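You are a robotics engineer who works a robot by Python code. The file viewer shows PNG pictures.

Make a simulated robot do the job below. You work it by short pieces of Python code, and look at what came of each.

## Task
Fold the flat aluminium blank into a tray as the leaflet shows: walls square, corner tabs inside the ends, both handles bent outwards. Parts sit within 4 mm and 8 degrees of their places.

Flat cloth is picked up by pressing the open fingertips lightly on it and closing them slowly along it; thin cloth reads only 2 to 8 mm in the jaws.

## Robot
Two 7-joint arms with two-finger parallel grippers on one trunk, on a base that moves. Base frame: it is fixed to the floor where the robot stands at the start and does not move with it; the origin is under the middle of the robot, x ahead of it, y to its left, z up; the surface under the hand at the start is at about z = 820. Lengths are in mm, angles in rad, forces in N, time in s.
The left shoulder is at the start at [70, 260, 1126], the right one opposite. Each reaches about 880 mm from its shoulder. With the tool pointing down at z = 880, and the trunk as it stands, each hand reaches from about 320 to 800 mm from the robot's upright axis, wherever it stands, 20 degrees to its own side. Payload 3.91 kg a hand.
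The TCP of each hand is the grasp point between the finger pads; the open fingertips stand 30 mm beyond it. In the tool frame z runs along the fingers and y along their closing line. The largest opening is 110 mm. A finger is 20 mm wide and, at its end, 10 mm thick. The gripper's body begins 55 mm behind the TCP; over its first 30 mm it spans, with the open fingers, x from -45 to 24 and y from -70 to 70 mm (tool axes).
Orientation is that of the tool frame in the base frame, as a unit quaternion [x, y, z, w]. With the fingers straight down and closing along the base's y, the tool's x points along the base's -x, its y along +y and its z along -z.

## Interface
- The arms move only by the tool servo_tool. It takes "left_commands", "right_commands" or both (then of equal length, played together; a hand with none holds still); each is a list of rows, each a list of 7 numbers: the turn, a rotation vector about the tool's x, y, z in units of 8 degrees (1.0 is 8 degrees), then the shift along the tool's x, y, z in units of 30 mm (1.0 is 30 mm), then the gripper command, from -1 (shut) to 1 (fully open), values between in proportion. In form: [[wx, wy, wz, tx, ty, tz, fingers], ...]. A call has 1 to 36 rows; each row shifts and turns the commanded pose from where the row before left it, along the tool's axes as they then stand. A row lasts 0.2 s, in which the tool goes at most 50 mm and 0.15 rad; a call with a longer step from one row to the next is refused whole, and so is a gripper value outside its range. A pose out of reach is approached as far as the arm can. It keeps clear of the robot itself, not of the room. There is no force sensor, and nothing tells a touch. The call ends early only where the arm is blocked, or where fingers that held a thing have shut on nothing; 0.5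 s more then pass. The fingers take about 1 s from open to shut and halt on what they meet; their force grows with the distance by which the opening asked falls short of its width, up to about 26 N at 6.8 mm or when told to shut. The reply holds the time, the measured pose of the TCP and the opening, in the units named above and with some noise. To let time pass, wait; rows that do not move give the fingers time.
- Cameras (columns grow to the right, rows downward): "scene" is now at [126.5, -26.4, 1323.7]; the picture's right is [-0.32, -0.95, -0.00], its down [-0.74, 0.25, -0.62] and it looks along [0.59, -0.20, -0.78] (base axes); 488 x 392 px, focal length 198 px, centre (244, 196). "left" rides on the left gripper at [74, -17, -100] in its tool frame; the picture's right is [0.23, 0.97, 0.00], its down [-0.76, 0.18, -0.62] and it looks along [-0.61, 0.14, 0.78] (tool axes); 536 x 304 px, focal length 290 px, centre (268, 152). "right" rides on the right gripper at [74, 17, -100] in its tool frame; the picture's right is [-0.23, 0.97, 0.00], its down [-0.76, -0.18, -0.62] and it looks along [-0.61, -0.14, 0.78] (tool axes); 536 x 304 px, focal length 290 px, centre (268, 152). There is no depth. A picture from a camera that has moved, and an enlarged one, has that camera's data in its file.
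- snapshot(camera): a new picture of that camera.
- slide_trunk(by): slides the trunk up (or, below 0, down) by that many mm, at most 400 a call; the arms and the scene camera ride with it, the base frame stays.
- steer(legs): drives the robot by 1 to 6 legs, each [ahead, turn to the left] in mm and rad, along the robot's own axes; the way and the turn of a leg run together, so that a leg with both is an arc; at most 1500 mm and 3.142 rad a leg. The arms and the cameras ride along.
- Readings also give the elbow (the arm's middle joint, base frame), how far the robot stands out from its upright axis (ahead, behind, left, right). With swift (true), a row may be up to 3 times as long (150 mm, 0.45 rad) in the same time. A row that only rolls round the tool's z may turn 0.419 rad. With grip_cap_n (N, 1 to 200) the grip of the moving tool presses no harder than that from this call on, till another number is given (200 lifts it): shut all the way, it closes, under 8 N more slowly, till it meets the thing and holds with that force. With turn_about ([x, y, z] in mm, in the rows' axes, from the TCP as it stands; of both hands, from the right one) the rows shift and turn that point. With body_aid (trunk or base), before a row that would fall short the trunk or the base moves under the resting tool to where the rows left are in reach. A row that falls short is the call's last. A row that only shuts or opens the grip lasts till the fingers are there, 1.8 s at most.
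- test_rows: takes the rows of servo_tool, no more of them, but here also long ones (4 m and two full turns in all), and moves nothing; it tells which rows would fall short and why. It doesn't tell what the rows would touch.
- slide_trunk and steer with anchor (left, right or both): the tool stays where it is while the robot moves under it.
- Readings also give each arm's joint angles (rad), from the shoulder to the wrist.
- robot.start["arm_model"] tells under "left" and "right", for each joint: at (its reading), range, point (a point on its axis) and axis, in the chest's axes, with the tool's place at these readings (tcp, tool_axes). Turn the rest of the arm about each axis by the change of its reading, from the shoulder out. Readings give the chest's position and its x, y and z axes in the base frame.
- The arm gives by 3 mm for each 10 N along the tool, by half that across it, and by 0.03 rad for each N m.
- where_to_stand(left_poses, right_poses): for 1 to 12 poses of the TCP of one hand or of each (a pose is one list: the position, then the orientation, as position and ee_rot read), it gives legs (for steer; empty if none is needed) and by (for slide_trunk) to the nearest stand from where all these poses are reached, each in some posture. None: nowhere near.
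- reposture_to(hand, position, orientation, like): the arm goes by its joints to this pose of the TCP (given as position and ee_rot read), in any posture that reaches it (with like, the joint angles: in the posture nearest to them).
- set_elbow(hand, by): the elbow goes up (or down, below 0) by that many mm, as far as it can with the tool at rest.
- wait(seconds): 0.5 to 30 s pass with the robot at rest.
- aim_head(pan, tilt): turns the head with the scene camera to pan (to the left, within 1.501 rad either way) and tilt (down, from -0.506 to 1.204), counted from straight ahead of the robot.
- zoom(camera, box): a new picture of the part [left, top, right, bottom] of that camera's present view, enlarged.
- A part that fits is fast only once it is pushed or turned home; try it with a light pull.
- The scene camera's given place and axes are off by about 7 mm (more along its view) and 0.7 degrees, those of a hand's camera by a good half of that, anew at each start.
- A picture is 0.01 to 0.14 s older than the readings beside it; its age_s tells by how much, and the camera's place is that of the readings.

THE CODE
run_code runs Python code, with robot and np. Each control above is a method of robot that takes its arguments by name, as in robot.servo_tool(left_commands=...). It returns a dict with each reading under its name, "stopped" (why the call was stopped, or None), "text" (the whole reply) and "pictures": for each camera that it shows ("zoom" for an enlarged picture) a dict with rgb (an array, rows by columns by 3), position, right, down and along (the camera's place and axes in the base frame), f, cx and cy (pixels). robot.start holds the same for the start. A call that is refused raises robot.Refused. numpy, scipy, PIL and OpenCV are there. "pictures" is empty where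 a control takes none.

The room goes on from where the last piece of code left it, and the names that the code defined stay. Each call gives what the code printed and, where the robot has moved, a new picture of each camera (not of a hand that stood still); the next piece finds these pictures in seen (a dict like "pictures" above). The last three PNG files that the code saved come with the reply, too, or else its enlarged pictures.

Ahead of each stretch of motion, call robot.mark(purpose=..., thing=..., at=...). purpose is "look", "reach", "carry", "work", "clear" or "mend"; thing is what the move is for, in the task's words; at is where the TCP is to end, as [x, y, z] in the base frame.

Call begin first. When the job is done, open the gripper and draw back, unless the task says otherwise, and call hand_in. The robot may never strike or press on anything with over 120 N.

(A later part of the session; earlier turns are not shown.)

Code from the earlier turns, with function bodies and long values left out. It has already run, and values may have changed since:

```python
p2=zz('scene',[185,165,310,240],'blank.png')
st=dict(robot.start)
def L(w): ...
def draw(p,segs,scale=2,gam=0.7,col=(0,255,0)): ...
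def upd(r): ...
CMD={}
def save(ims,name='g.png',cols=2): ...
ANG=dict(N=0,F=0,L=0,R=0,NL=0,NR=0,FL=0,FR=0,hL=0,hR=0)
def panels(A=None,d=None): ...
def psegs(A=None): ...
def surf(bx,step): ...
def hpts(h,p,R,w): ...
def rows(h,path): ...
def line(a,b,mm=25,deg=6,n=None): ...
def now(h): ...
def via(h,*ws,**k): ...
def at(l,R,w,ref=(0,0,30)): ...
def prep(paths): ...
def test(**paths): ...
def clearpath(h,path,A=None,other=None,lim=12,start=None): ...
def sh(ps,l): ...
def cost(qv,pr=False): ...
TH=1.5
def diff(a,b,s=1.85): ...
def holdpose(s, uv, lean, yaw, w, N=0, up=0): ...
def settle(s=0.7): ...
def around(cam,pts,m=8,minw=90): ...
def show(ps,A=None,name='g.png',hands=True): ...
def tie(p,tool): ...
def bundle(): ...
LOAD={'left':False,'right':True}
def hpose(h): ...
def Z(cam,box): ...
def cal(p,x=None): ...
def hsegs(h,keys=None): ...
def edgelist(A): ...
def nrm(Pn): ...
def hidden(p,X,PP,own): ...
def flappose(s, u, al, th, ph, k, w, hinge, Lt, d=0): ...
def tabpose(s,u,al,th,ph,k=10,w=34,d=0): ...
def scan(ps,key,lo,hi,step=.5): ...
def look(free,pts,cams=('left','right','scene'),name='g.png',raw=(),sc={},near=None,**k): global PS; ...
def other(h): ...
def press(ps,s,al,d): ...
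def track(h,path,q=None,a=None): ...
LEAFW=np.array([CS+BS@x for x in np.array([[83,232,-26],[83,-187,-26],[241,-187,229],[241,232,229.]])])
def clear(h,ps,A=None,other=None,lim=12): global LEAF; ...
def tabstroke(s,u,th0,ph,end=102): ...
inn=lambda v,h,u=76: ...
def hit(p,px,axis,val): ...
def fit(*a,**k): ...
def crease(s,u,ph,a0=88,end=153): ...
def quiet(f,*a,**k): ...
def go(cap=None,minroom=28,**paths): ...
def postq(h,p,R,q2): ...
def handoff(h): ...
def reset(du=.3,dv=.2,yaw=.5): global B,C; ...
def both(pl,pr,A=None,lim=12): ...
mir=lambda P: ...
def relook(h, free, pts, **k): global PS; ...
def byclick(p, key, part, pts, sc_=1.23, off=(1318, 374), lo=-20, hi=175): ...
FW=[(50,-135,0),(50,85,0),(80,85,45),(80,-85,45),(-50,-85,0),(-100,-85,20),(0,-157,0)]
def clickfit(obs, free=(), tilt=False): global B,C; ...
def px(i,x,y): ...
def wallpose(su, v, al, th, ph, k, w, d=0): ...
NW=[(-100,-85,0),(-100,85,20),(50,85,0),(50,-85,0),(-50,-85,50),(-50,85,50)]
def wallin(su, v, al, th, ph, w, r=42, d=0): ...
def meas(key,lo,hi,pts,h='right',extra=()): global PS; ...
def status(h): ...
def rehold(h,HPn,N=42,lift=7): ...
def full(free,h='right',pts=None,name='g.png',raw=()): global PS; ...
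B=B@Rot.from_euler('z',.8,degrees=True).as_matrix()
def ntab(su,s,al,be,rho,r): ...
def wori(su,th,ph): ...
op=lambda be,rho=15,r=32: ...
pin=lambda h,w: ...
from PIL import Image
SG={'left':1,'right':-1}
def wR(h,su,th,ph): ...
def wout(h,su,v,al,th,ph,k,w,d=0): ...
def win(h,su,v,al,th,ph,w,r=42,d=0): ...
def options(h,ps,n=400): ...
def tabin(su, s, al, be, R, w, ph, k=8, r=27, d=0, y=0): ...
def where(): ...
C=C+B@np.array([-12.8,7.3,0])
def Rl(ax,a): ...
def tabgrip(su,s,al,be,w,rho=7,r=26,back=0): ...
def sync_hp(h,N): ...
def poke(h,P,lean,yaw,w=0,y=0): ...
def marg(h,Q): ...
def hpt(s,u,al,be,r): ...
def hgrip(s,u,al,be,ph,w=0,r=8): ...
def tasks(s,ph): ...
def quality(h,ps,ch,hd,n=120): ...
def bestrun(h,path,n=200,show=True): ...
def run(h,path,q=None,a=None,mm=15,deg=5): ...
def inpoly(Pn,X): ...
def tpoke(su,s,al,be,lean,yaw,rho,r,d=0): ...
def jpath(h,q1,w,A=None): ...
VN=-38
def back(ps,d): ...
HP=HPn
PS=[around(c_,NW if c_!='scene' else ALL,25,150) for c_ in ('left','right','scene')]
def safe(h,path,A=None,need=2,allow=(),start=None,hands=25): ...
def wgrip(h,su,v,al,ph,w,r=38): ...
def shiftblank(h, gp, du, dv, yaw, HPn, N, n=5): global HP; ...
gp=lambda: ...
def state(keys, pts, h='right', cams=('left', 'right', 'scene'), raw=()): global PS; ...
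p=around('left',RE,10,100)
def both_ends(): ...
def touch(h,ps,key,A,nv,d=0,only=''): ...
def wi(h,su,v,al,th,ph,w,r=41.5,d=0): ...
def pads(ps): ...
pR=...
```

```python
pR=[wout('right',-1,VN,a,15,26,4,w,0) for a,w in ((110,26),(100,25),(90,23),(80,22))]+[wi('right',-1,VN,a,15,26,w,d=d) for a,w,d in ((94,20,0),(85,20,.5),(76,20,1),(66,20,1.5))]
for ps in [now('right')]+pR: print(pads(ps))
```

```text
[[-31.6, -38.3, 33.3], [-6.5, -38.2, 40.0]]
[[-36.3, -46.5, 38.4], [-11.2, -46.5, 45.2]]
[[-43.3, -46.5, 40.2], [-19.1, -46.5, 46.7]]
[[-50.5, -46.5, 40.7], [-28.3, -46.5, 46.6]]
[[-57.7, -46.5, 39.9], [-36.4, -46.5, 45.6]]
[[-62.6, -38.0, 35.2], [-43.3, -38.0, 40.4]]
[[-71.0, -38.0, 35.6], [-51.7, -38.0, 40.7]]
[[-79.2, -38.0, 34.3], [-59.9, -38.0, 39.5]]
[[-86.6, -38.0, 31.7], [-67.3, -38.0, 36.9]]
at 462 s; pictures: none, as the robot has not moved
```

```python
VI=VN-8.5
pR=[wout('right',-1,v,a,15,26,4,w,0) for a,w,v in ((110,26,VN+8),(100,25,VN+6),(90,23,VN+3),(80,22,VN))]+[wi('right',-1,VI,a,15,26,w,d=d) for a,w,d in ((94,20,0),(85,20,.5),(76,20,1),(66,20,1.5))]
go(right=pR)
o=state({'N':(55,95)},NW);im0=np.array(Image.open('g.png'))
upd(robot.wait(seconds=3.5));o=state({'N':(55,95)},NW)
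pR=[wi('right',-1,VI,a,15,26,30,d=d) for a,d in ((75,0),(85,0),(91,-1))]
go(right=pR);LOAD['right']=False
o=state({'N':(62,100)},NW);save([im0,np.array(Image.open('g.png'))],'g.png',1)
```

```text
scan N [(63.0, 0.584), (56.0, 0.44), (92.0, 0.191)]
(array([-3.8, -4.8, -0.3]), 0.2) {'N': 62.6} hand off [-0.58  1.82 -0.44] t None
scan N [(63.0, 0.615), (91.0, 0.199), (88.0, 0.194)]
(array([-3.7, -4.9, -0.3]), 0.1) {'N': 62.7} hand off [-0.84  2.4   0.41] t None
scan N [(69.0, 0.499), (99.0, 0.245), (97.0, 0.24)]
(array([-1.7, -5.9, -0.3]), 0.2) {'N': 68.0} hand off [0.03 0.46 0.65] t None
at 469 s; pictures: scene, right, g.png
```

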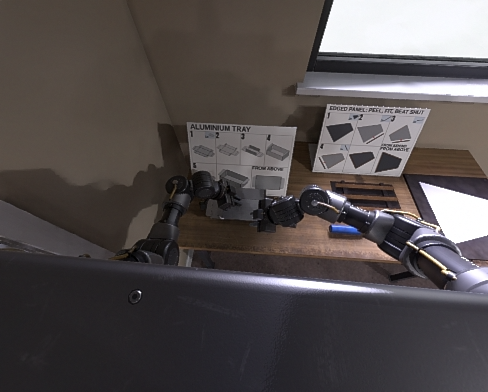

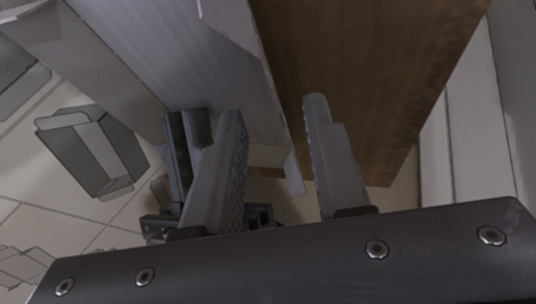

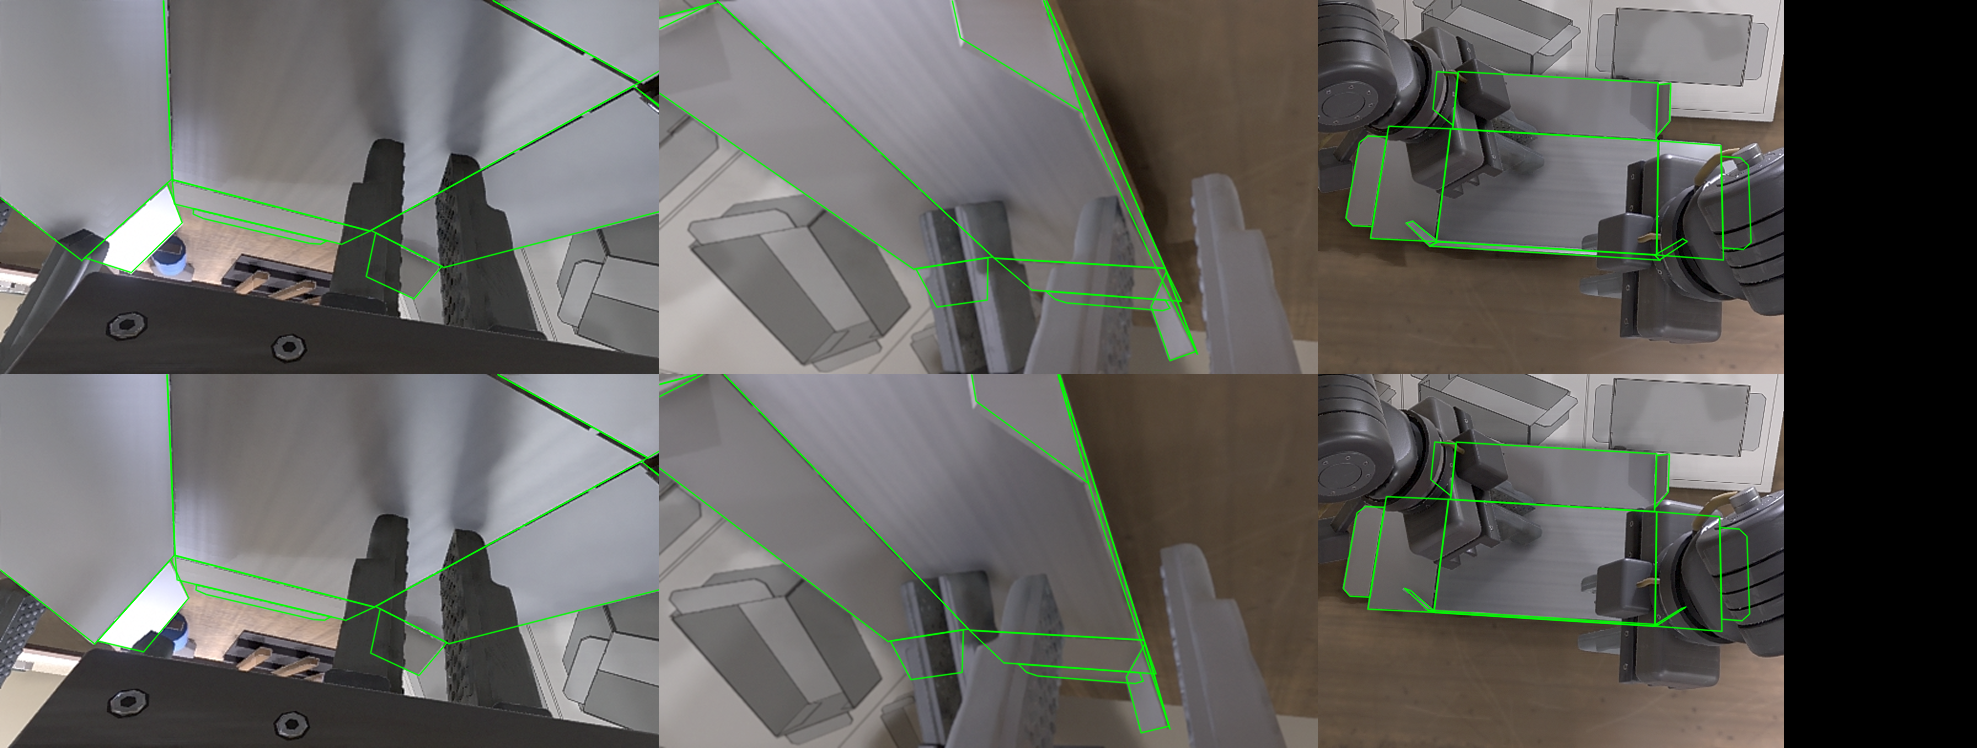

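```python
CMD['right']=(CMD['right'][0]+B@(.6*o),CMD['right'][1]);sync_hp('left',45)
Ck,Bk,HPk=C.copy(),B.copy(),dict(HP)
gp=lambda:wgrip('right',-1,VN,70,26,0,37)
P=shiftblank('right',gp,-13,1,0,dict(s=1,uv=(18,21),lean=35,yaw=68,w=0),42)
print(run('left',P['left']))
VF=-42
sqF=((12.5,6,6,60,0,-4),(12.5,6,6,60,1,1.5),(20,6,6,60,1,2),(30,7,6,56,1,2),(40,9,7,48,1,1.5),(50,11,8,38,1,1),(60,13,9.5,28,1,.5),(68,15,11,18,1,0),(74,15,12,13,1,0))
FS=[sh(wout('right',1,VF,a,th,26,k,w,d),(-e,0,0)) for a,th,k,w,d,e in sqF]
for ps,x in zip(FS,sqF): print(x[0],pads(ps),clear('right',ps,{'F':x[0]},holdpose(**HP)))
print(run('right',FS+[wout('right',1,VF,a,15,26,5,14) for a in (100,130,160)]))
q=run('left',P['left'])[2]
reset(0,0,0)
for yaw,uu in ((68,-17),(60,-18),(50,-20)):
    hp=holdpose(1,(uu,21),35,yaw,0);print(yaw,run('left',[hp],q,P['left'][-1]),clear('left',hp,{'F':163,'FL':8,'FR':8},wout('right',1,VF,161,12,26,5.5,14)),clear('left',hp,{'F':148,'FL':8,'FR':8}))
C,B,HP=Ck,Bk,HPk
```

```text
holder at [20.6 26.1]
(0.22, 86.0, array([ 0.24, -0.07,  0.02,  1.33, -1.12, -1.02, -0.07]))
12.5 [[41.6, -50.5, 5.4], [101.3, -50.5, -0.9]] {'tip+1:base': 5.2, 'tip+1:F': 9.4, 'tip+1:other': 40, 'tip-1:F': 3.5, 'tip-1:leaf': -0.7, 'fin-1:leaf': 5.2, 'body:leaf': 5.9}
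12.5 [[35.9, -50.5, 6.4], [95.5, -50.5, 0.1]] {'tip+1:base': 6.2, 'tip+1:other': 38, 'tip-1:F': -0.7, 'tip-1:leaf': 4.1, 'fin-1:leaf': 10.6, 'body:leaf': 11.3}
20 [[33.5, -50.5, 12.6], [93.2, -50.5, 6.3]] {'tip+1:other': 38, 'tip-1:F': -0.7, 'tip-1:leaf': 9.4}
30 [[33.7, -50.5, 21.0], [89.3, -50.5, 14.2]] {'tip+1:other': 42, 'tip-1:F': -0.7}
40 [[36.9, -50.5, 27.8], [84.3, -50.5, 20.3]] {'tip-1:F': -0.7}
50 [[40.8, -50.5, 32.7], [78.1, -50.5, 25.5]] {'tip-1:F': -0.7, 'fin-1:F': 12.0}
60 [[43.5, -50.5, 35.3], [70.7, -50.5, 29.0]] {'tip-1:F': -0.7, 'fin-1:F': 10.5}
68 [[46.8, -50.5, 35.3], [64.2, -50.5, 30.7]] {'tip-1:F': -0.7, 'fin-1:F': 9.1}
74 [[46.4, -50.5, 34.7], [59.0, -50.5, 31.4]] {'tip-1:F': -0.7, 'fin-1:F': 8.0}
(0.13, 200, array([ 0.9 ,  0.08, -1.11,  0.81, -1.31, -0.2 ,  0.52]))
68 (0.24, 77.0, array([ 0.18, -0.08,  0.05,  1.44, -1.23, -1.06,  0.02])) {'tip+1:base': -0.5, 'tip+1:F': 3.8, 'tip+1:other': 42, 'tip-1:base': -0.5, 'tip-1:other': 40} {'tip+1:base': -0.5, 'tip-1:base': -0.5}
60 (0.3, 77.0, array([ 0.11, -0.1 ,  0.02,  1.52, -1.05, -1.08,  0.01])) {'tip+1:base': -0.5, 'tip+1:F': 3.6, 'tip+1:other': 43, 'tip-1:base': -0.5, 'tip-1:F': 11.8, 'tip-1:other': 39} {'tip+1:base': -0.5, 'tip-1:base': -0.5}
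50 (0.3, 77.0, array([ 0.03, -0.1 , -0.06,  1.61, -0.77, -1.09, -0.03])) {'tip+1:base': -0.5, 'tip+1:F': 4.3, 'tip+1:other': 44, 'tip-1:base': -0.5, 'tip-1:F': 11.5, 'tip-1:other': 39} {'tip+1:base': -0.5, 'tip-1:base': -0.5}
at 469 s; pictures: none, as the robot has not moved
```

```python
robot.mark(purpose='carry',thing='blank: make room behind the far wall',at=sh(gp(),(-16,6,0))[0].tolist())
go(right=[wgrip('right',-1,VN,70,26,16,39),wgrip('right',-1,VN,70,26,12,37),gp(),gp()]);print(st['right_gripper_width'])
P=shiftblank('right',gp,-18,1,0,dict(s=1,uv=(22,23),lean=35,yaw=68,w=0),42)
go(**P);ANG['N']=70
o=full(('N','F'),'right',NW);print(where(),{k:round(v,1) for k,v in ANG.items()},st['left_joint angles'])
```

```text
0.4
fit n=181 rms 0.58 shift [ 0.36  0.2   0.01 -0.01  0.01 -0.02] {'N': '68.3+-0.5', 'F': '12.6+-0.5'}
   left 89 [ 0.53 -1.21 -0.74  0.    0.15  0.05]
   right 23 [ 0.07  0.33 -1.28 -0.09 -0.21 -0.08]
   scene 69 [ 0.02 -0.07  0.04 -0.02  0.03  0.  ]
   from start [-17.23   0.93  -0.29] -0.15
right true tip - commanded [[-1.12  0.17  0.9 ]]
(array([-17.2,   0.9,  -0.3]), -0.1) {'N': 68.3, 'F': 12.6, 'L': -2, 'R': -2, 'NL': 37.8, 'NR': 35.3, 'FL': 52.0, 'FR': 69.9, 'hL': 0, 'hR': 0} [0.234, -0.065, 0.038, 1.356, -1.169, -1.021, -0.031]
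at 473 s; pictures: scene, right, left, g.png
```

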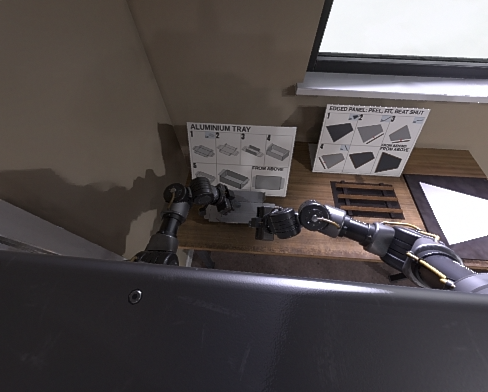

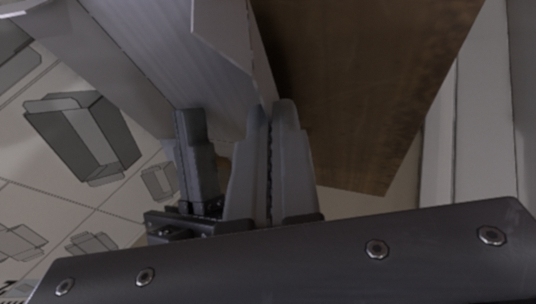

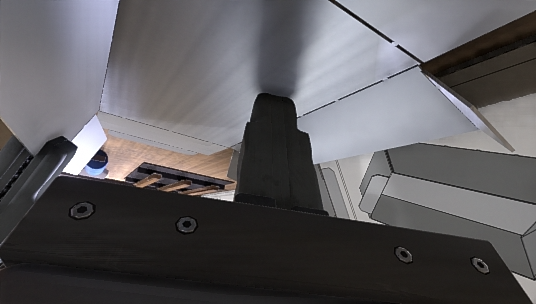

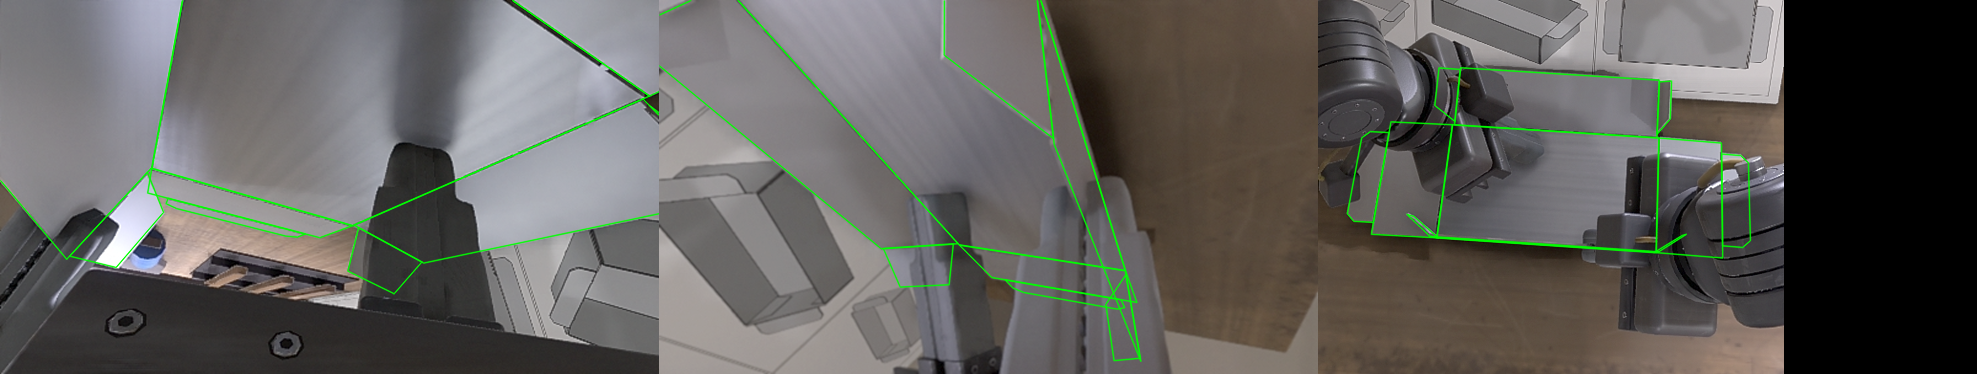

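```python
CMD['right']=(CMD['right'][0]+B@(.5*o),CMD['right'][1]);sync_hp('left',42)
VF=-44
g_=wgrip('right',-1,VN,70,26,16,37);a1=back(g_,28)
f0=sh(wout('right',1,VF,12.5,6,26,4.5,60,0),(4,0,0));fh=back(f0,14)
m=sh(line(a1,fh,n=2)[0],(0,-16,14))
pR=[g_,g_]+line(g_,a1,n=2)+line(a1,m,mm=25)+line(m,sh(fh,(0,-3,8)),mm=22)+[fh]
safe('right',pR,start=g_,hands=32)
robot.mark(purpose='reach',thing='far long wall',at=f0[0].tolist())
go(right=pR)
o=full(('F','N'),'right',FW,raw=('right',));print(where(),{k:round(v,1) for k,v in ANG.items()})
p=robot.snapshot(camera='right')['pictures']['right'];p=Z('right',[0,0,536,304]);p['ve']=PS[1]['ve'];p2=around('scene',L(LEAFW),8,100)
ls=[(LEAFW[i],LEAFW[(i+1)%4]) for i in range(4)];ls=[(a+(b-a)*s,a+(b-a)*(s+.1)) for a,b in ls for s in np.arange(10)/10]
save([draw(cal(p),ls+psegs(),1.5),draw(cal(p2),ls,1.2)],'h.png',2)
```

```text
holder at [21.2 23.1]
right {'tip+1:N': 0.8, 'fin+1:N': 9.7, 'tip-1:N': 8.2, 'tip-1:F': 4.6, 'tip-1:leaf': 8.6}
Traceback (most recent call last):
  File "code139", line 8, in <module>
    safe('right',pR,start=g_,hands=32)
    ~~~~^^^^^^^^^^^^^^^^^^^^^^^^^^^^^^
  File "code124", line 5, in safe
    if bad: raise RuntimeError('not moved, too close: %s'%bad)
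            ^^^^^^^^^^^^^^^^^^^^^^^^^^^^^^^^^^^^^^^^^^^^^^^^^^
RuntimeError: not moved, too close: {'tip+1:N': 0.8}
at 473 s; pictures: none, as the robot has not moved
```

```python
a1=back(g_,24);a2=sh(a1,(10,-2,13));m=sh(line(a2,fh,n=2)[0],(0,-16,20))
pR=[g_,g_]+line(g_,a1,n=2)+[a2]+line(a2,m,mm=25)+line(m,sh(fh,(0,-3,8)),mm=22)+[fh]
safe('right',pR,start=g_,hands=32,need=4)
robot.mark(purpose='reach',thing='far long wall',at=f0[0].tolist())
go(right=pR)
o=full(('F','N'),'right',FW,raw=('right',));print(where(),{k:round(v,1) for k,v in ANG.items()})
p=Z('right',[0,0,536,304]);p['ve']=PS[1]['ve'];p2=around('scene',L(LEAFW),8,100)
ls=[(LEAFW[i],LEAFW[(i+1)%4]) for i in range(4)];ls=[(a+(b-a)*s,a+(b-a)*(s+.1)) for a,b in ls for s in np.arange(10)/10]
save([draw(cal(p),ls+psegs(),1.5),draw(cal(p2),ls,1.2)],'h.png',2)
```

```text
right {'tip+1:N': 5.8, 'fin+1:N': 9.7, 'tip-1:N': 8.2, 'tip-1:F': 4.6, 'tip-1:leaf': 8.6}
fit n=345 rms 0.60 shift [-0.04 -0.89  0.03  0.01  0.    0.07] {'F': '12.7+-0.3', 'N': '69.4+-0.3'}
   left 95 [ 1.54 -1.34 -1.22 -0.03  0.04 -0.11]
   right 92 [-0.05 -0.36 -0.99  0.04 -0.15 -0.04]
   scene 158 [ 0.11  0.02 -0.03 -0.05  0.12 -0.07]
   from start [-17.35  -0.79  -0.27] -0.06
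right true tip - commanded [[-2.1  -0.15 -0.05]]
(array([-17.4,  -0.8,  -0.3]), -0.1) {'N': 69.4, 'F': 12.7, 'L': -2, 'R': -2, 'NL': 37.8, 'NR': 35.3, 'FL': 52.0, 'FR': 69.9, 'hL': 0, 'hR': 0}
at 476 s; pictures: scene, right, g.png, h.png
```

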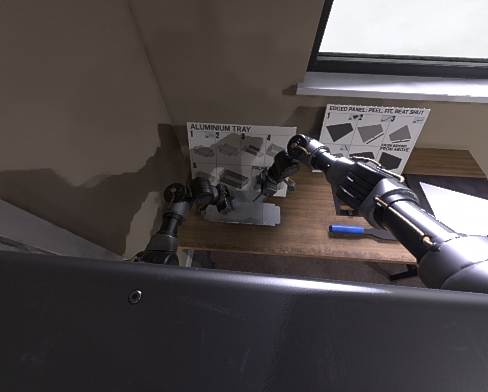

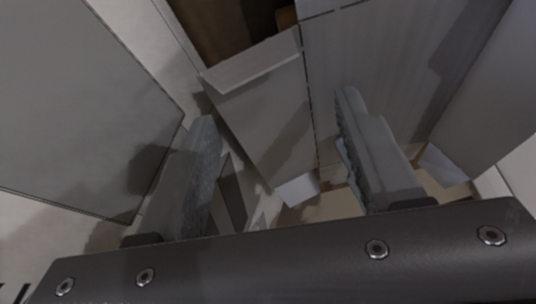

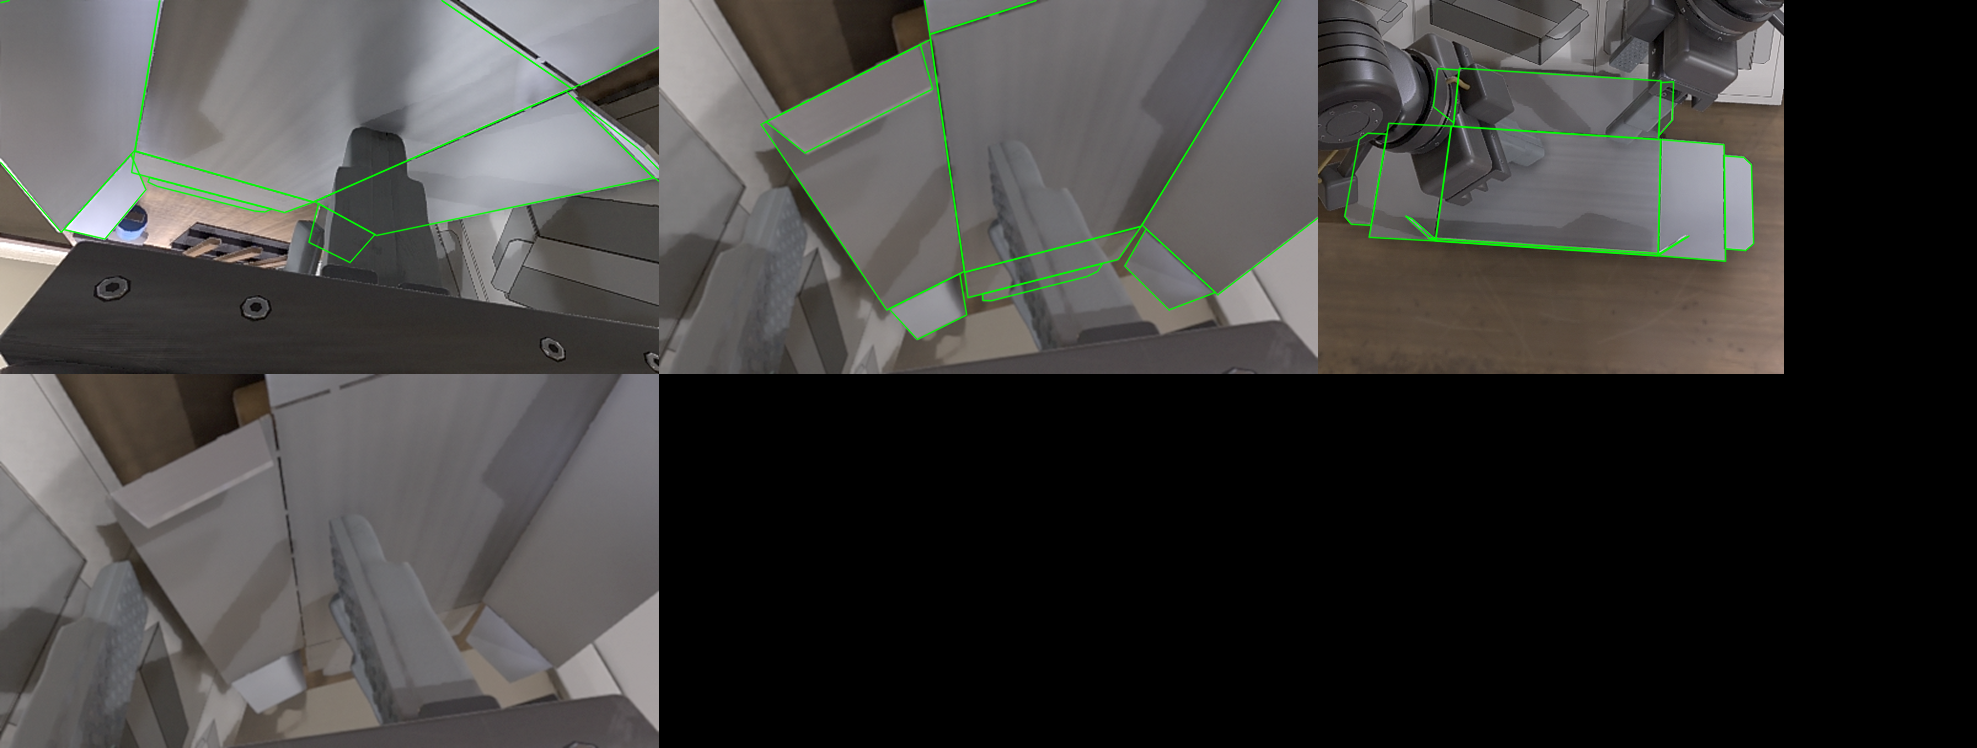

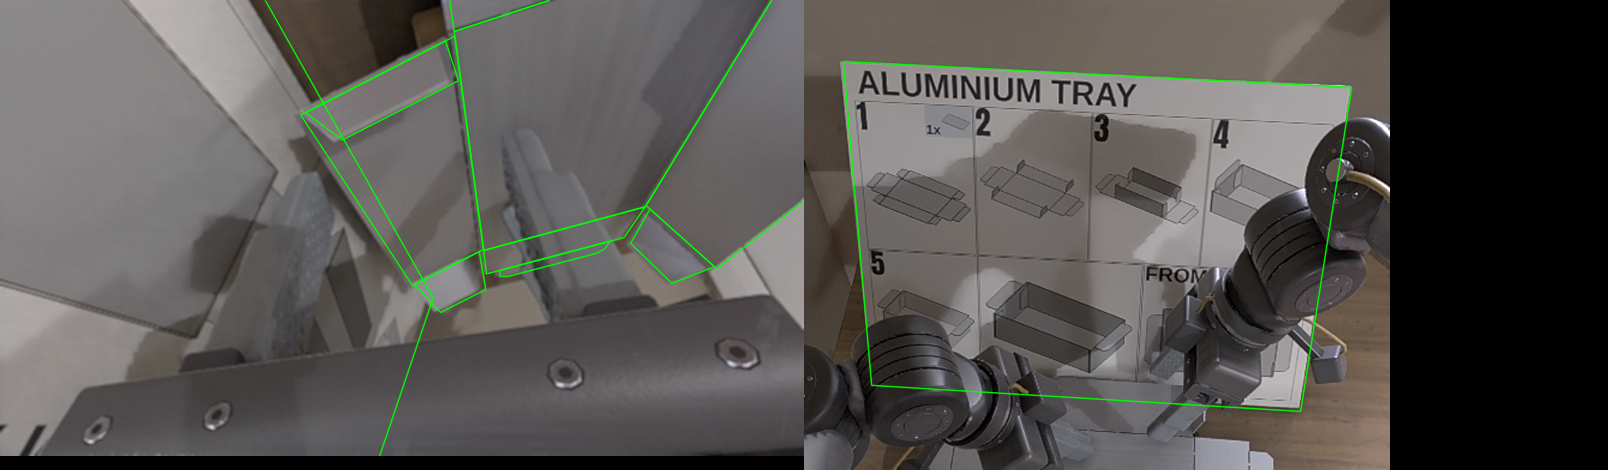

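```python
CMD['right']=(CMD['right'][0]+B@(.7*o),CMD['right'][1])
f0=sh(wout('right',1,VF,12.5,6,26,4.5,60,0),(3.5,0,0))
safe('right',[f0],need=2,hands=32)
sqF=((12.5,6,4.5,60,0,1.2),(15,6,4.5,60,1,2),(22,6,4.5,60,1,2),(31,7,5,56,1,2),(40,9,5.5,48,1,1.5),(50,11,7,38,1,1),(59,13,9,28,1,.5),(67,15,10.5,19,1,0),(74,15,12,13,1,0))
FS=[sh(wout('right',1,VF,a,th,26,k,w,d),(-e,0,0)) for a,th,k,w,d,e in sqF]
robot.mark(purpose='work',thing='far long wall',at=FS[-1][0].tolist())
go(right=via('right',f0,n=3)+FS[:4]);LOAD['right']=True
o=state({'F':(10,40)},FW)
```

```text
right {'tip-1:F': 2.6, 'tip-1:leaf': 3.6, 'tip+1:base': 6.7, 'tip+1:other': 42}
scan F [(34.0, 0.621), (14.0, 0.3)]
(array([-17.2,  -0.6,  -0.3]), -0.2) {'F': 32.9} hand off [ 0.64 -0.3   0.7 ] t None
at 478 s; pictures: scene, right, g.png
```

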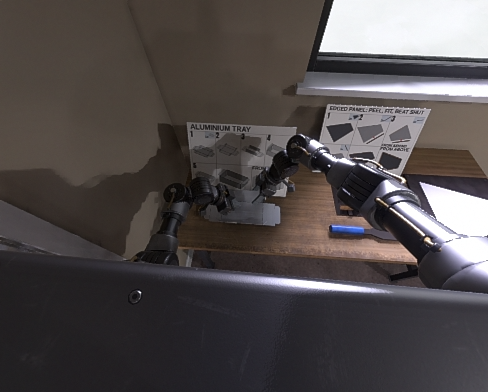

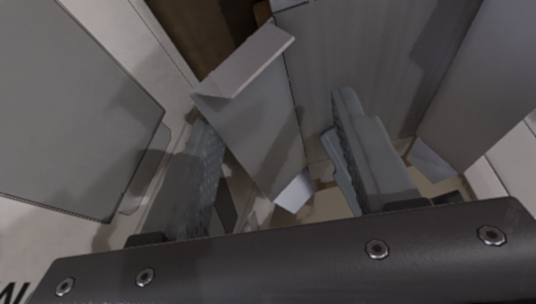

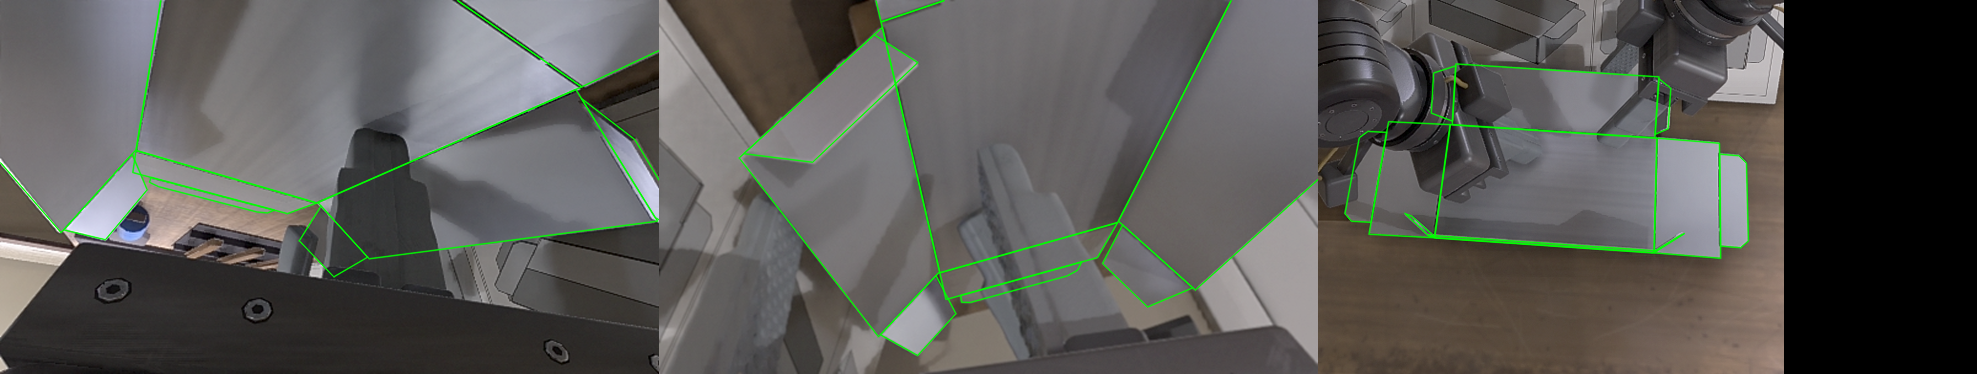

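```python
sqF=((40,9,8,48,1,1.5),(49,11,13,40,1,1),(57,13,19,32,1,.5),(64,15,24,24,1,0),(70,15,28,17,1,0),(74,15,30,13,1,0))
FS=[sh(wout('right',1,VF,a,th,26,k,w,d),(-e,0,0)) for a,th,k,w,d,e in sqF]
gp=lambda:wgrip('right',1,VF,75,26,0,19.6)
for ps,x in zip(FS+[gp()],sqF+((75,),)): print(x[0],clear('right',ps,{'F':x[0]},other('right')))
```

```text
40 {'tip-1:F': -0.7, 'fin-1:F': 12.0}
49 {'tip-1:F': -0.7, 'fin-1:F': 7.0}
57 {'tip-1:F': -0.7, 'fin-1:F': 1.1}
64 {'tip-1:F': -0.7, 'fin-1:F': -0.7}
70 {'tip-1:F': -0.7, 'fin-1:F': -0.7}
74 {'tip+1:F': 11.9, 'tip+1:other': 45, 'tip-1:F': -0.7, 'fin-1:F': -0.7, 'fin-1:FR': 11.3}
75 {'tip+1:F': -0.7, 'fin+1:F': -0.8, 'fin+1:FR': 11.3, 'tip-1:F': -0.7, 'fin-1:F': -0.8, 'fin-1:FR': 11.3}
at 478 s; pictures: none, as the robot has not moved
```

```python
go(right=FS+[gp(),gp()]);print(st['right_gripper_width'])
o=state({'F':(60,85)},FW)
```

```text
0.6
scan F [(74.0, 0.524), (77.0, 0.511), (67.0, 0.388)]
(array([-17.6,  -0.5,  -0.3]), -0.4) {'F': 74.2} hand off [0.11 0.32 1.64] t None
at 480 s; pictures: scene, right, g.png
```

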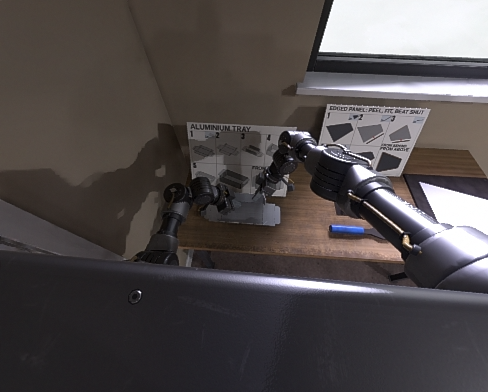

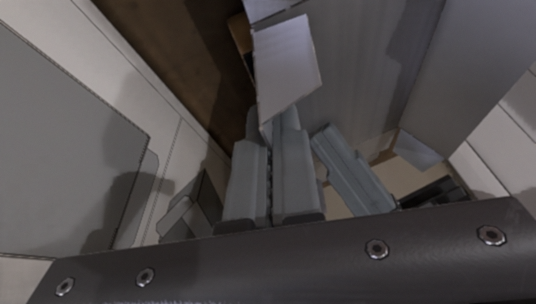

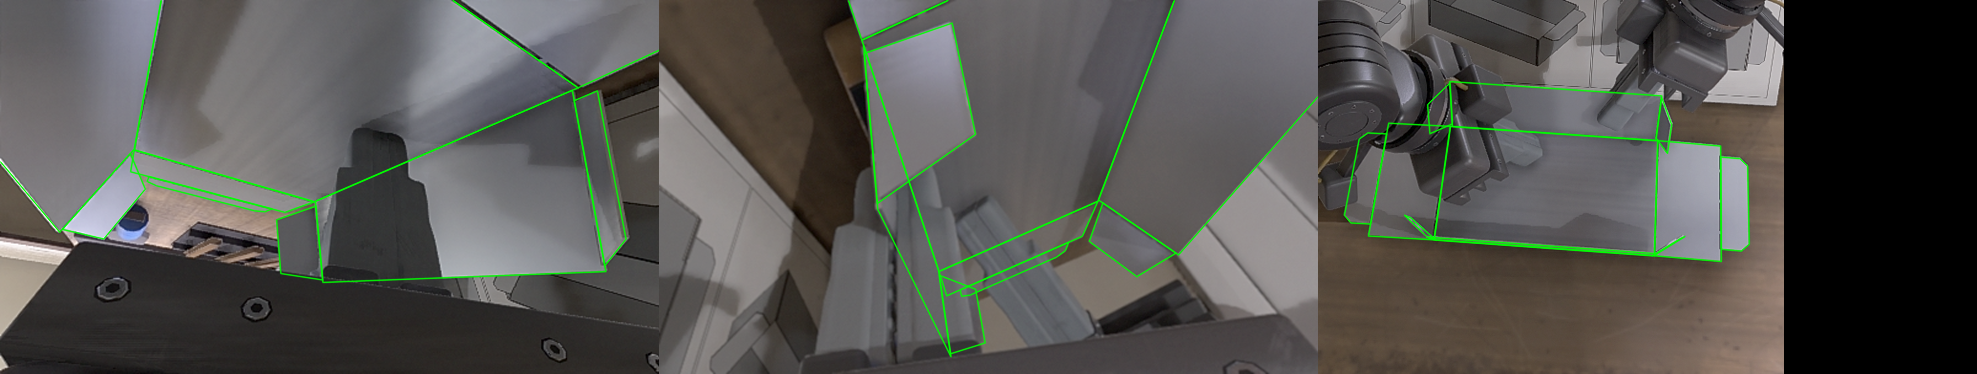

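```python
sync_hp('left',42);Ck,Bk,HPk=C.copy(),B.copy(),dict(HP)
for lean,yaw in ((35,68),(30,70),(28,60)):
    P=shiftblank('right',gp,1,1,0,dict(s=1,uv=(-17,21),lean=lean,yaw=yaw,w=0),55)
    print(run('left',P['left']),clear('left',holdpose(**HP),None,P['right'][-1],lim=20),clear('right',P['right'][-1],lim=25));test(**P)
    print(clear('left',holdpose(**HP),{'F':163,'FL':8,'FR':8},wout('right',1,VF,161,12,26,5.5,14)),clear('right',wout('right',1,VF,55,15,26,10,14),{'F':55},lim=25))
    C,B,HP=Ck.copy(),Bk.copy(),dict(HPk)
```

```text
holder at [21.3 24.7]
(0.22, 73.0, array([ 0.18, -0.07,  0.02,  1.39, -1.13, -1.02, -0.06])) {'tip+1:base': -0.5, 'tip-1:base': -0.5, 'fin-1:N': 19.3, 'body:N': 14.8} {'tip+1:base': 14.5, 'tip+1:F': -0.5, 'tip+1:FR': 16.5, 'fin+1:F': -0.2, 'fin+1:FR': 11.4, 'tip-1:base': 14.5, 'tip-1:F': -0.5, 'tip-1:FR': 16.5, 'fin-1:F': -0.2, 'fin-1:FR': 11.4, 'body:leaf': 1.3}
13 rows: every row is in reach
{'tip+1:base': -0.5, 'tip+1:F': 3.8, 'tip+1:other': 44, 'tip-1:base': -0.5, 'tip-1:other': 42} {'tip+1:F': 6.7, 'tip+1:FR': 22.7, 'fin+1:F': 16.2, 'fin+1:FR': 22.7, 'tip-1:F': -0.0, 'tip-1:FR': 20.0, 'tip-1:leaf': 22.6, 'fin-1:F': 9.8, 'fin-1:FR': 20.2, 'body:leaf': -0.7}
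(0.17, 79.0, array([ 0.22, -0.07, -0.03,  1.36, -1.15, -1.11, -0.01])) {'tip+1:base': -0.4, 'tip-1:base': -0.4, 'body:N': 19.9} {'tip+1:base': 14.5, 'tip+1:F': -0.5, 'tip+1:FR': 16.5, 'fin+1:F': -0.2, 'fin+1:FR': 11.4, 'tip-1:base': 14.5, 'tip-1:F': -0.5, 'tip-1:FR': 16.5, 'fin-1:F': -0.2, 'fin-1:FR': 11.4, 'body:leaf': 1.3}
13 rows: every row is in reach
{'tip+1:base': -0.4, 'tip+1:F': 4.1, 'tip+1:other': 43, 'tip-1:base': -0.4, 'tip-1:other': 42} {'tip+1:F': 6.7, 'tip+1:FR': 22.7, 'fin+1:F': 16.2, 'fin+1:FR': 22.7, 'tip-1:F': -0.0, 'tip-1:FR': 20.0, 'tip-1:leaf': 22.6, 'fin-1:F': 9.8, 'fin-1:FR': 20.2, 'body:leaf': -0.7}
(0.24, 74.0, array([ 0.17, -0.07, -0.11,  1.45, -0.95, -1.15,  0.03])) {'tip+1:base': -0.4, 'tip-1:base': -0.4} {'tip+1:base': 14.5, 'tip+1:F': -0.5, 'tip+1:FR': 16.5, 'fin+1:F': -0.2, 'fin+1:FR': 11.4, 'tip-1:base': 14.5, 'tip-1:F': -0.5, 'tip-1:FR': 16.5, 'fin-1:F': -0.2, 'fin-1:FR': 11.4, 'body:leaf': 1.3}
13 rows: every row is in reach
{'tip+1:base': -0.4, 'tip+1:F': 2.4, 'tip+1:other': 44, 'tip-1:base': -0.4, 'tip-1:F': 10.8, 'tip-1:other': 41} {'tip+1:F': 6.7, 'tip+1:FR': 22.7, 'fin+1:F': 16.2, 'fin+1:FR': 22.7, 'tip-1:F': -0.0, 'tip-1:FR': 20.0, 'tip-1:leaf': 22.6, 'fin-1:F': 9.8, 'fin-1:FR': 20.2, 'body:leaf': -0.7}
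at 480 s; pictures: scene
```

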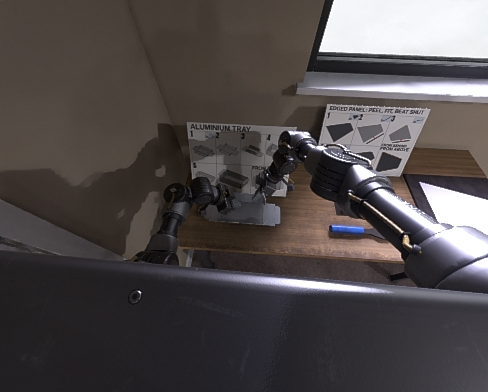

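```python
gp=lambda:wgrip('right',1,VF,83,26,0,19.6)
go(right=[wgrip('right',1,VF,79,26,0,19.6),gp()]);ANG['F']=82
P=shiftblank('right',gp,0,1,0,dict(s=1,uv=(-17,21),lean=30,yaw=68,w=0),55)
c_=clear('right',P['right'][-2],lim=25);print(c_.get('body:leaf'));assert c_.get('body:leaf',99)>12
robot.mark(purpose='carry',thing='blank: back to the middle of its block',at=P['right'][-1][0].tolist())
go(**P)
o=full(('F','N'),'right',FW);print(where(),{k:round(v,1) for k,v in ANG.items()},st['left_joint angles'],st['right_gripper_width'])
```

```text
15.5
fit n=238 rms 0.71 shift [-0.08  0.04  0.02 -0.02 -0.01  0.01] {'F': '82.4+-0.3', 'N': '69.4+-0.3'}
   left 75 [ 0.91 -0.18 -0.9   0.09  0.1  -0.1 ]
   right 50 [-0.13 -0.87 -0.44 -0.07 -0.07  0.01]
   scene 113 [ 0.05  0.01 -0.01 -0.04  0.03  0.03]
   from start [-3.    1.93 -0.28] 0.13
right true tip - commanded [[-2.87  1.73  0.9 ]]
(array([-3. ,  1.9, -0.3]), 0.1) {'N': 69.4, 'F': 82.4, 'L': -2, 'R': -2, 'NL': 37.8, 'NR': 35.3, 'FL': 52.0, 'FR': 69.9, 'hL': 0, 'hR': 0} [0.202, -0.079, -0.005, 1.429, -1.194, -1.131, 0.047] 0.6
at 484 s; pictures: scene, right, left, g.png
```

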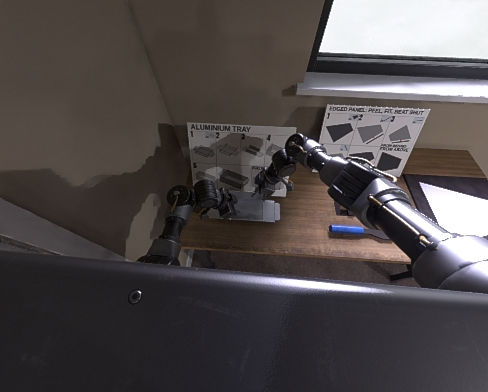

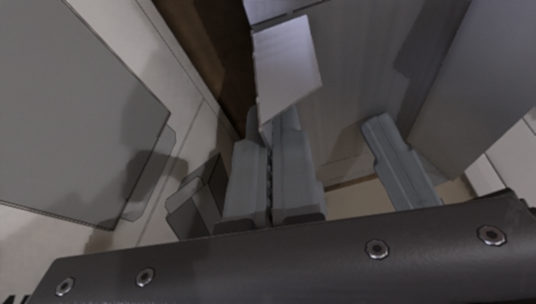

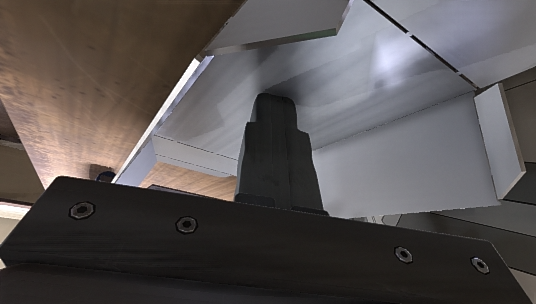

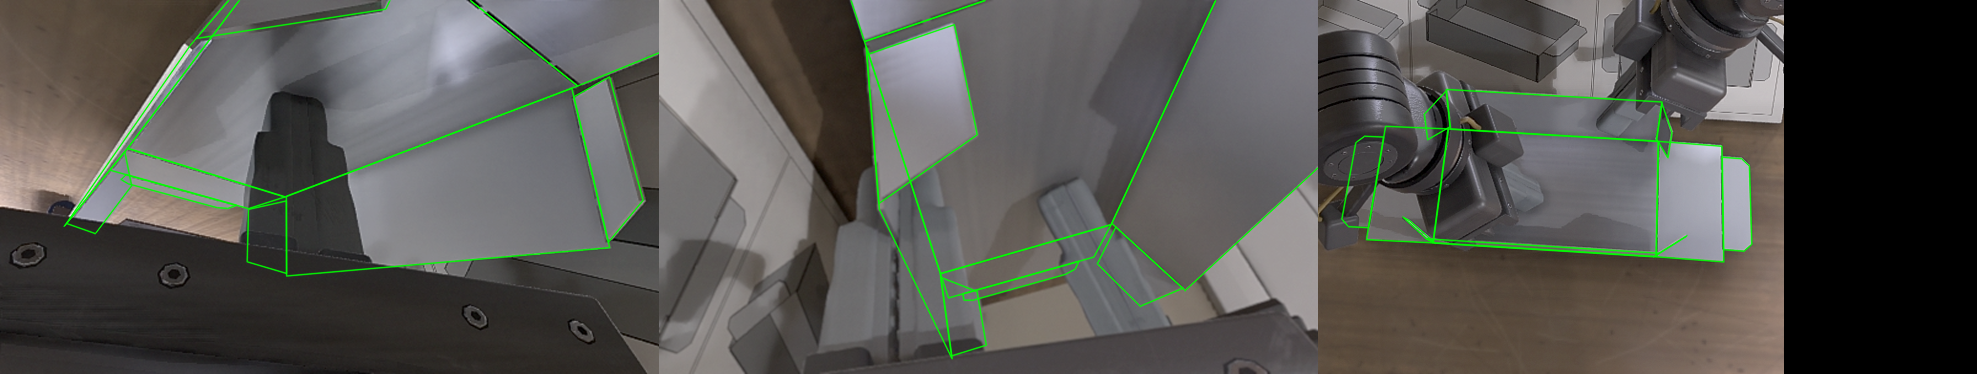

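```python
CMD['right']=(CMD['right'][0]+B@(.85*o),CMD['right'][1]);sync_hp('left',55)
ol=handoff('left');print('left true contact',L(CMD['left'][0]+CMD['left'][1]@[9.5,0,29.8])+ol)
sqF=((81,7,30,10,0),(74,3,29,24,0),(64,-2,26,34,0),(60,-3,19,36,0),(60,-2,12,36,0),(62,0,6,34,0),(69,3,4,30,.5),(78,7,3.5,26,1),(86,11,3.5,21,1.5),(94,15,3.5,17,2),(101,15,3.5,14,2.5),(107,15,4,14,2.5),(112,15,4.5,14,3),(116,15,5,14,4),(119,15,5.5,14,4.5),(122,15,6,14,5))
FS=[wout('right',1,VF+min(4,.6*i),a,th,26,k,w,d) for i,(a,th,k,w,d) in enumerate(sqF)];VF=VF+4
cl=[clear('right',ps,{'F':x[0]},other('right'),lim=20) for ps,x in zip(FS,sqF)]
m_={}
for c_ in cl:
    for k,v in c_.items(): m_[k]=min(v,m_.get(k,99))
print(m_);assert m_.get('body:leaf',99)>10
robot.mark(purpose='work',thing='far long wall',at=wout('right',1,VF,160,12,26,5.5,14,5)[0].tolist())
go(right=FS,left=[now('left')]*10+via('left',holdpose(**HP,N=62),n=2))
o=state({'F':(105,128),'FL':(35,60),'FR':(48,75)},FW);both_ends()
```

```text
holder at [-14.   20.1]
left true tip - commanded [[-0.22  4.95 15.37]]
left true contact [-12.84  21.73   0.93]
{'tip+1:base': 11.6, 'tip+1:F': 7.3, 'tip+1:FR': 18.5, 'fin+1:F': 8.2, 'fin+1:FR': 14.0, 'tip-1:base': 14.6, 'tip-1:F': -0.7, 'tip-1:FR': 16.5, 'fin-1:F': -0.1, 'fin-1:FR': 11.4}
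scan F [(115.0, 0.424), (124.0, 0.403)]
scan FL [(56.0, 0.179), (59.0, 0.146), (53.0, 0.144)]
scan FR [(74.0, 0.531), (54.0, 0.214)]
(array([-2.8,  1.2, -0.3]), -0.1) {'F': 114.8, 'FL': 53.5, 'FR': 73.5} hand off [7.43 1.56 5.32] t None
scan R [(-6.5, 0.732), (-9.5, 0.614), (-19.0, 0.345)]
scan L [(-6.5, 0.6), (-19.5, 0.092), (-22.0, 0.09)]
at 488 s; pictures: scene, right, g.png
```

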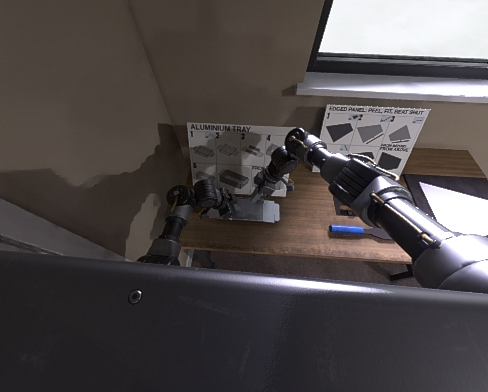

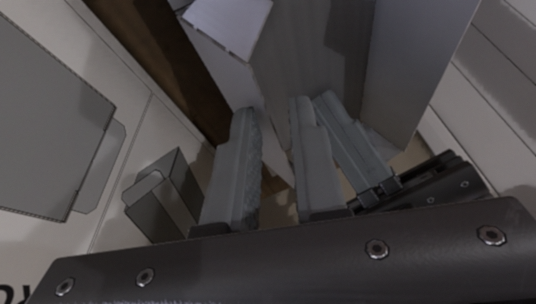

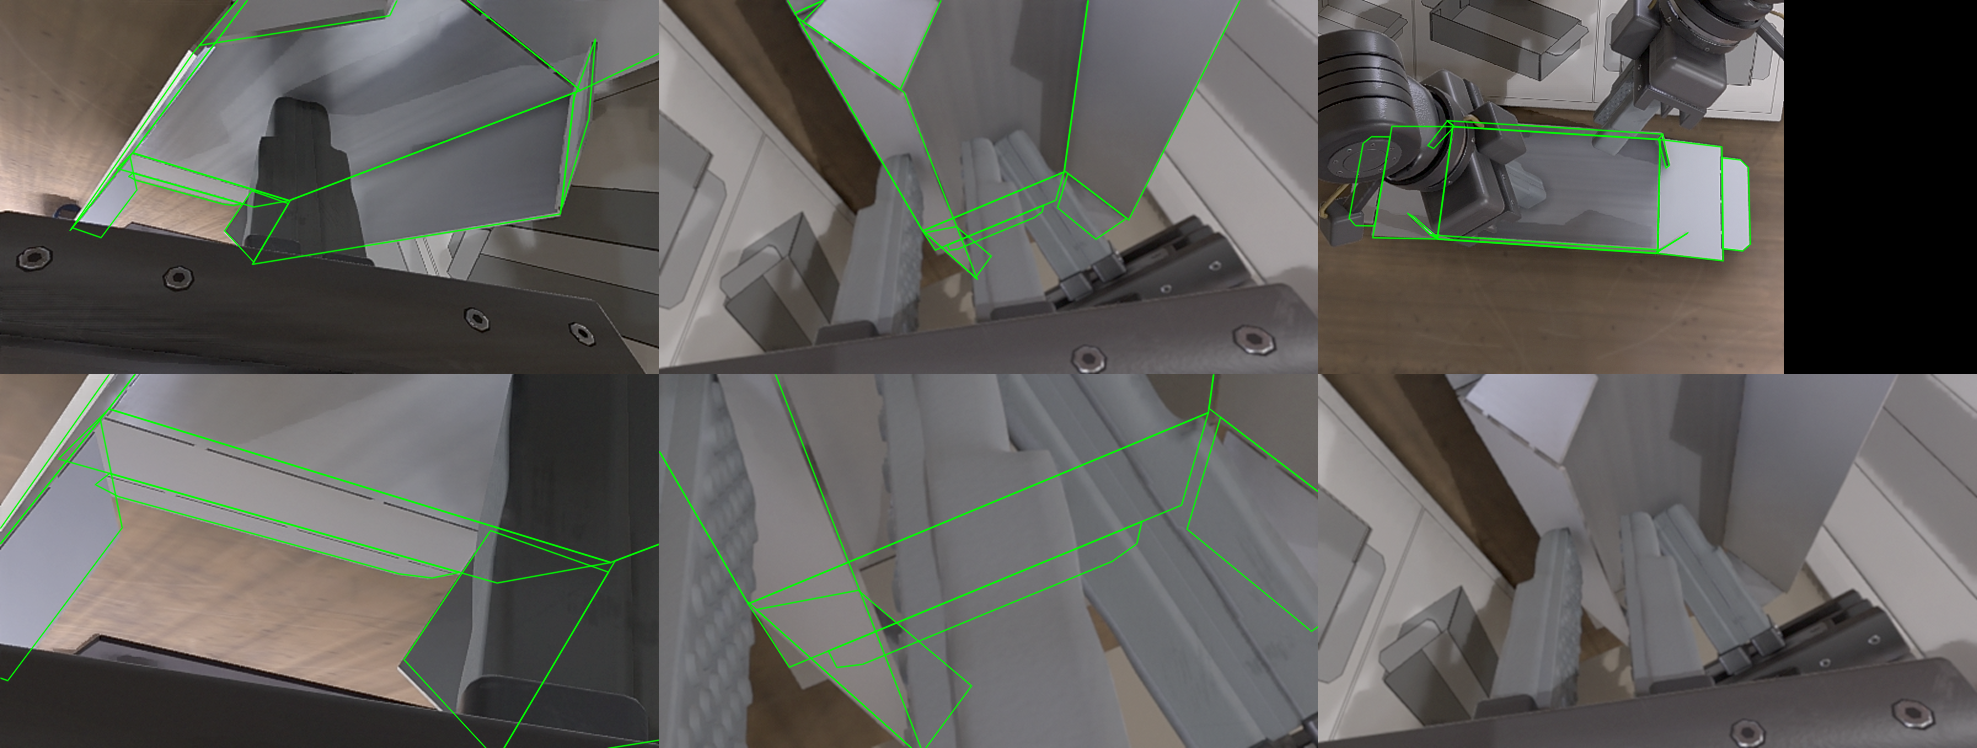

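```python
FS=[wout('right',1,VF,a,th,26,k,w,d) for a,th,k,w,d in ((114,15,5.5,14,2.5),(104,14,5,14,2),(94,12,5,14,1),(84,10,6,14,0))]
def iron(su,v,al,w,r): return sh(wgrip('right',su,v,al,26,w,r),(w/2-.75)*np.array([-su*np.sin(np.radians(al)),0,np.cos(np.radians(al))]))
FS+=[iron(1,v,79,w,r) for v,w,r in ((-47,14,40),(-56,14,38),(-65,14,37),(-72,14,37),(-77,9,37),(-81,9,37))]
print(clear('right',FS[-1],{'F':79,'FR':35},other('right'),lim=20));assert 'body:leaf' not in clear('right',FS[-1],lim=10)
robot.mark(purpose='mend',thing='far right corner tab',at=FS[-1][0].tolist())
go(right=FS,left=via('left',holdpose(**HP,N=52),n=4));upd(robot.wait(seconds=1));ANG.update(R=-2,L=-2)
o=state({'F':(65,88),'FR':(20,70)},FW,raw=('right',));print(st['right_gripper_width'])
```

```text
{'tip+1:F': 7.5, 'tip+1:FR': -0.6, 'fin+1:F': 17.3, 'fin+1:FR': 14.7, 'tip-1:F': -0.0, 'tip-1:FR': 0.0, 'fin-1:F': 15.3, 'fin-1:FR': 16.4}
scan F [(73.0, 0.485), (67.0, 0.344), (86.0, 0.255)]
scan FR [(27.0, 0.448), (55.0, 0.142), (60.0, 0.142)]
(array([-1.4,  1.2, -0.3]), -0.3) {'F': 76.8, 'FR': 28.2} hand off [ 2.44 -0.26 -2.11] t None
8.6
at 492 s; pictures: scene, right, g.png
```

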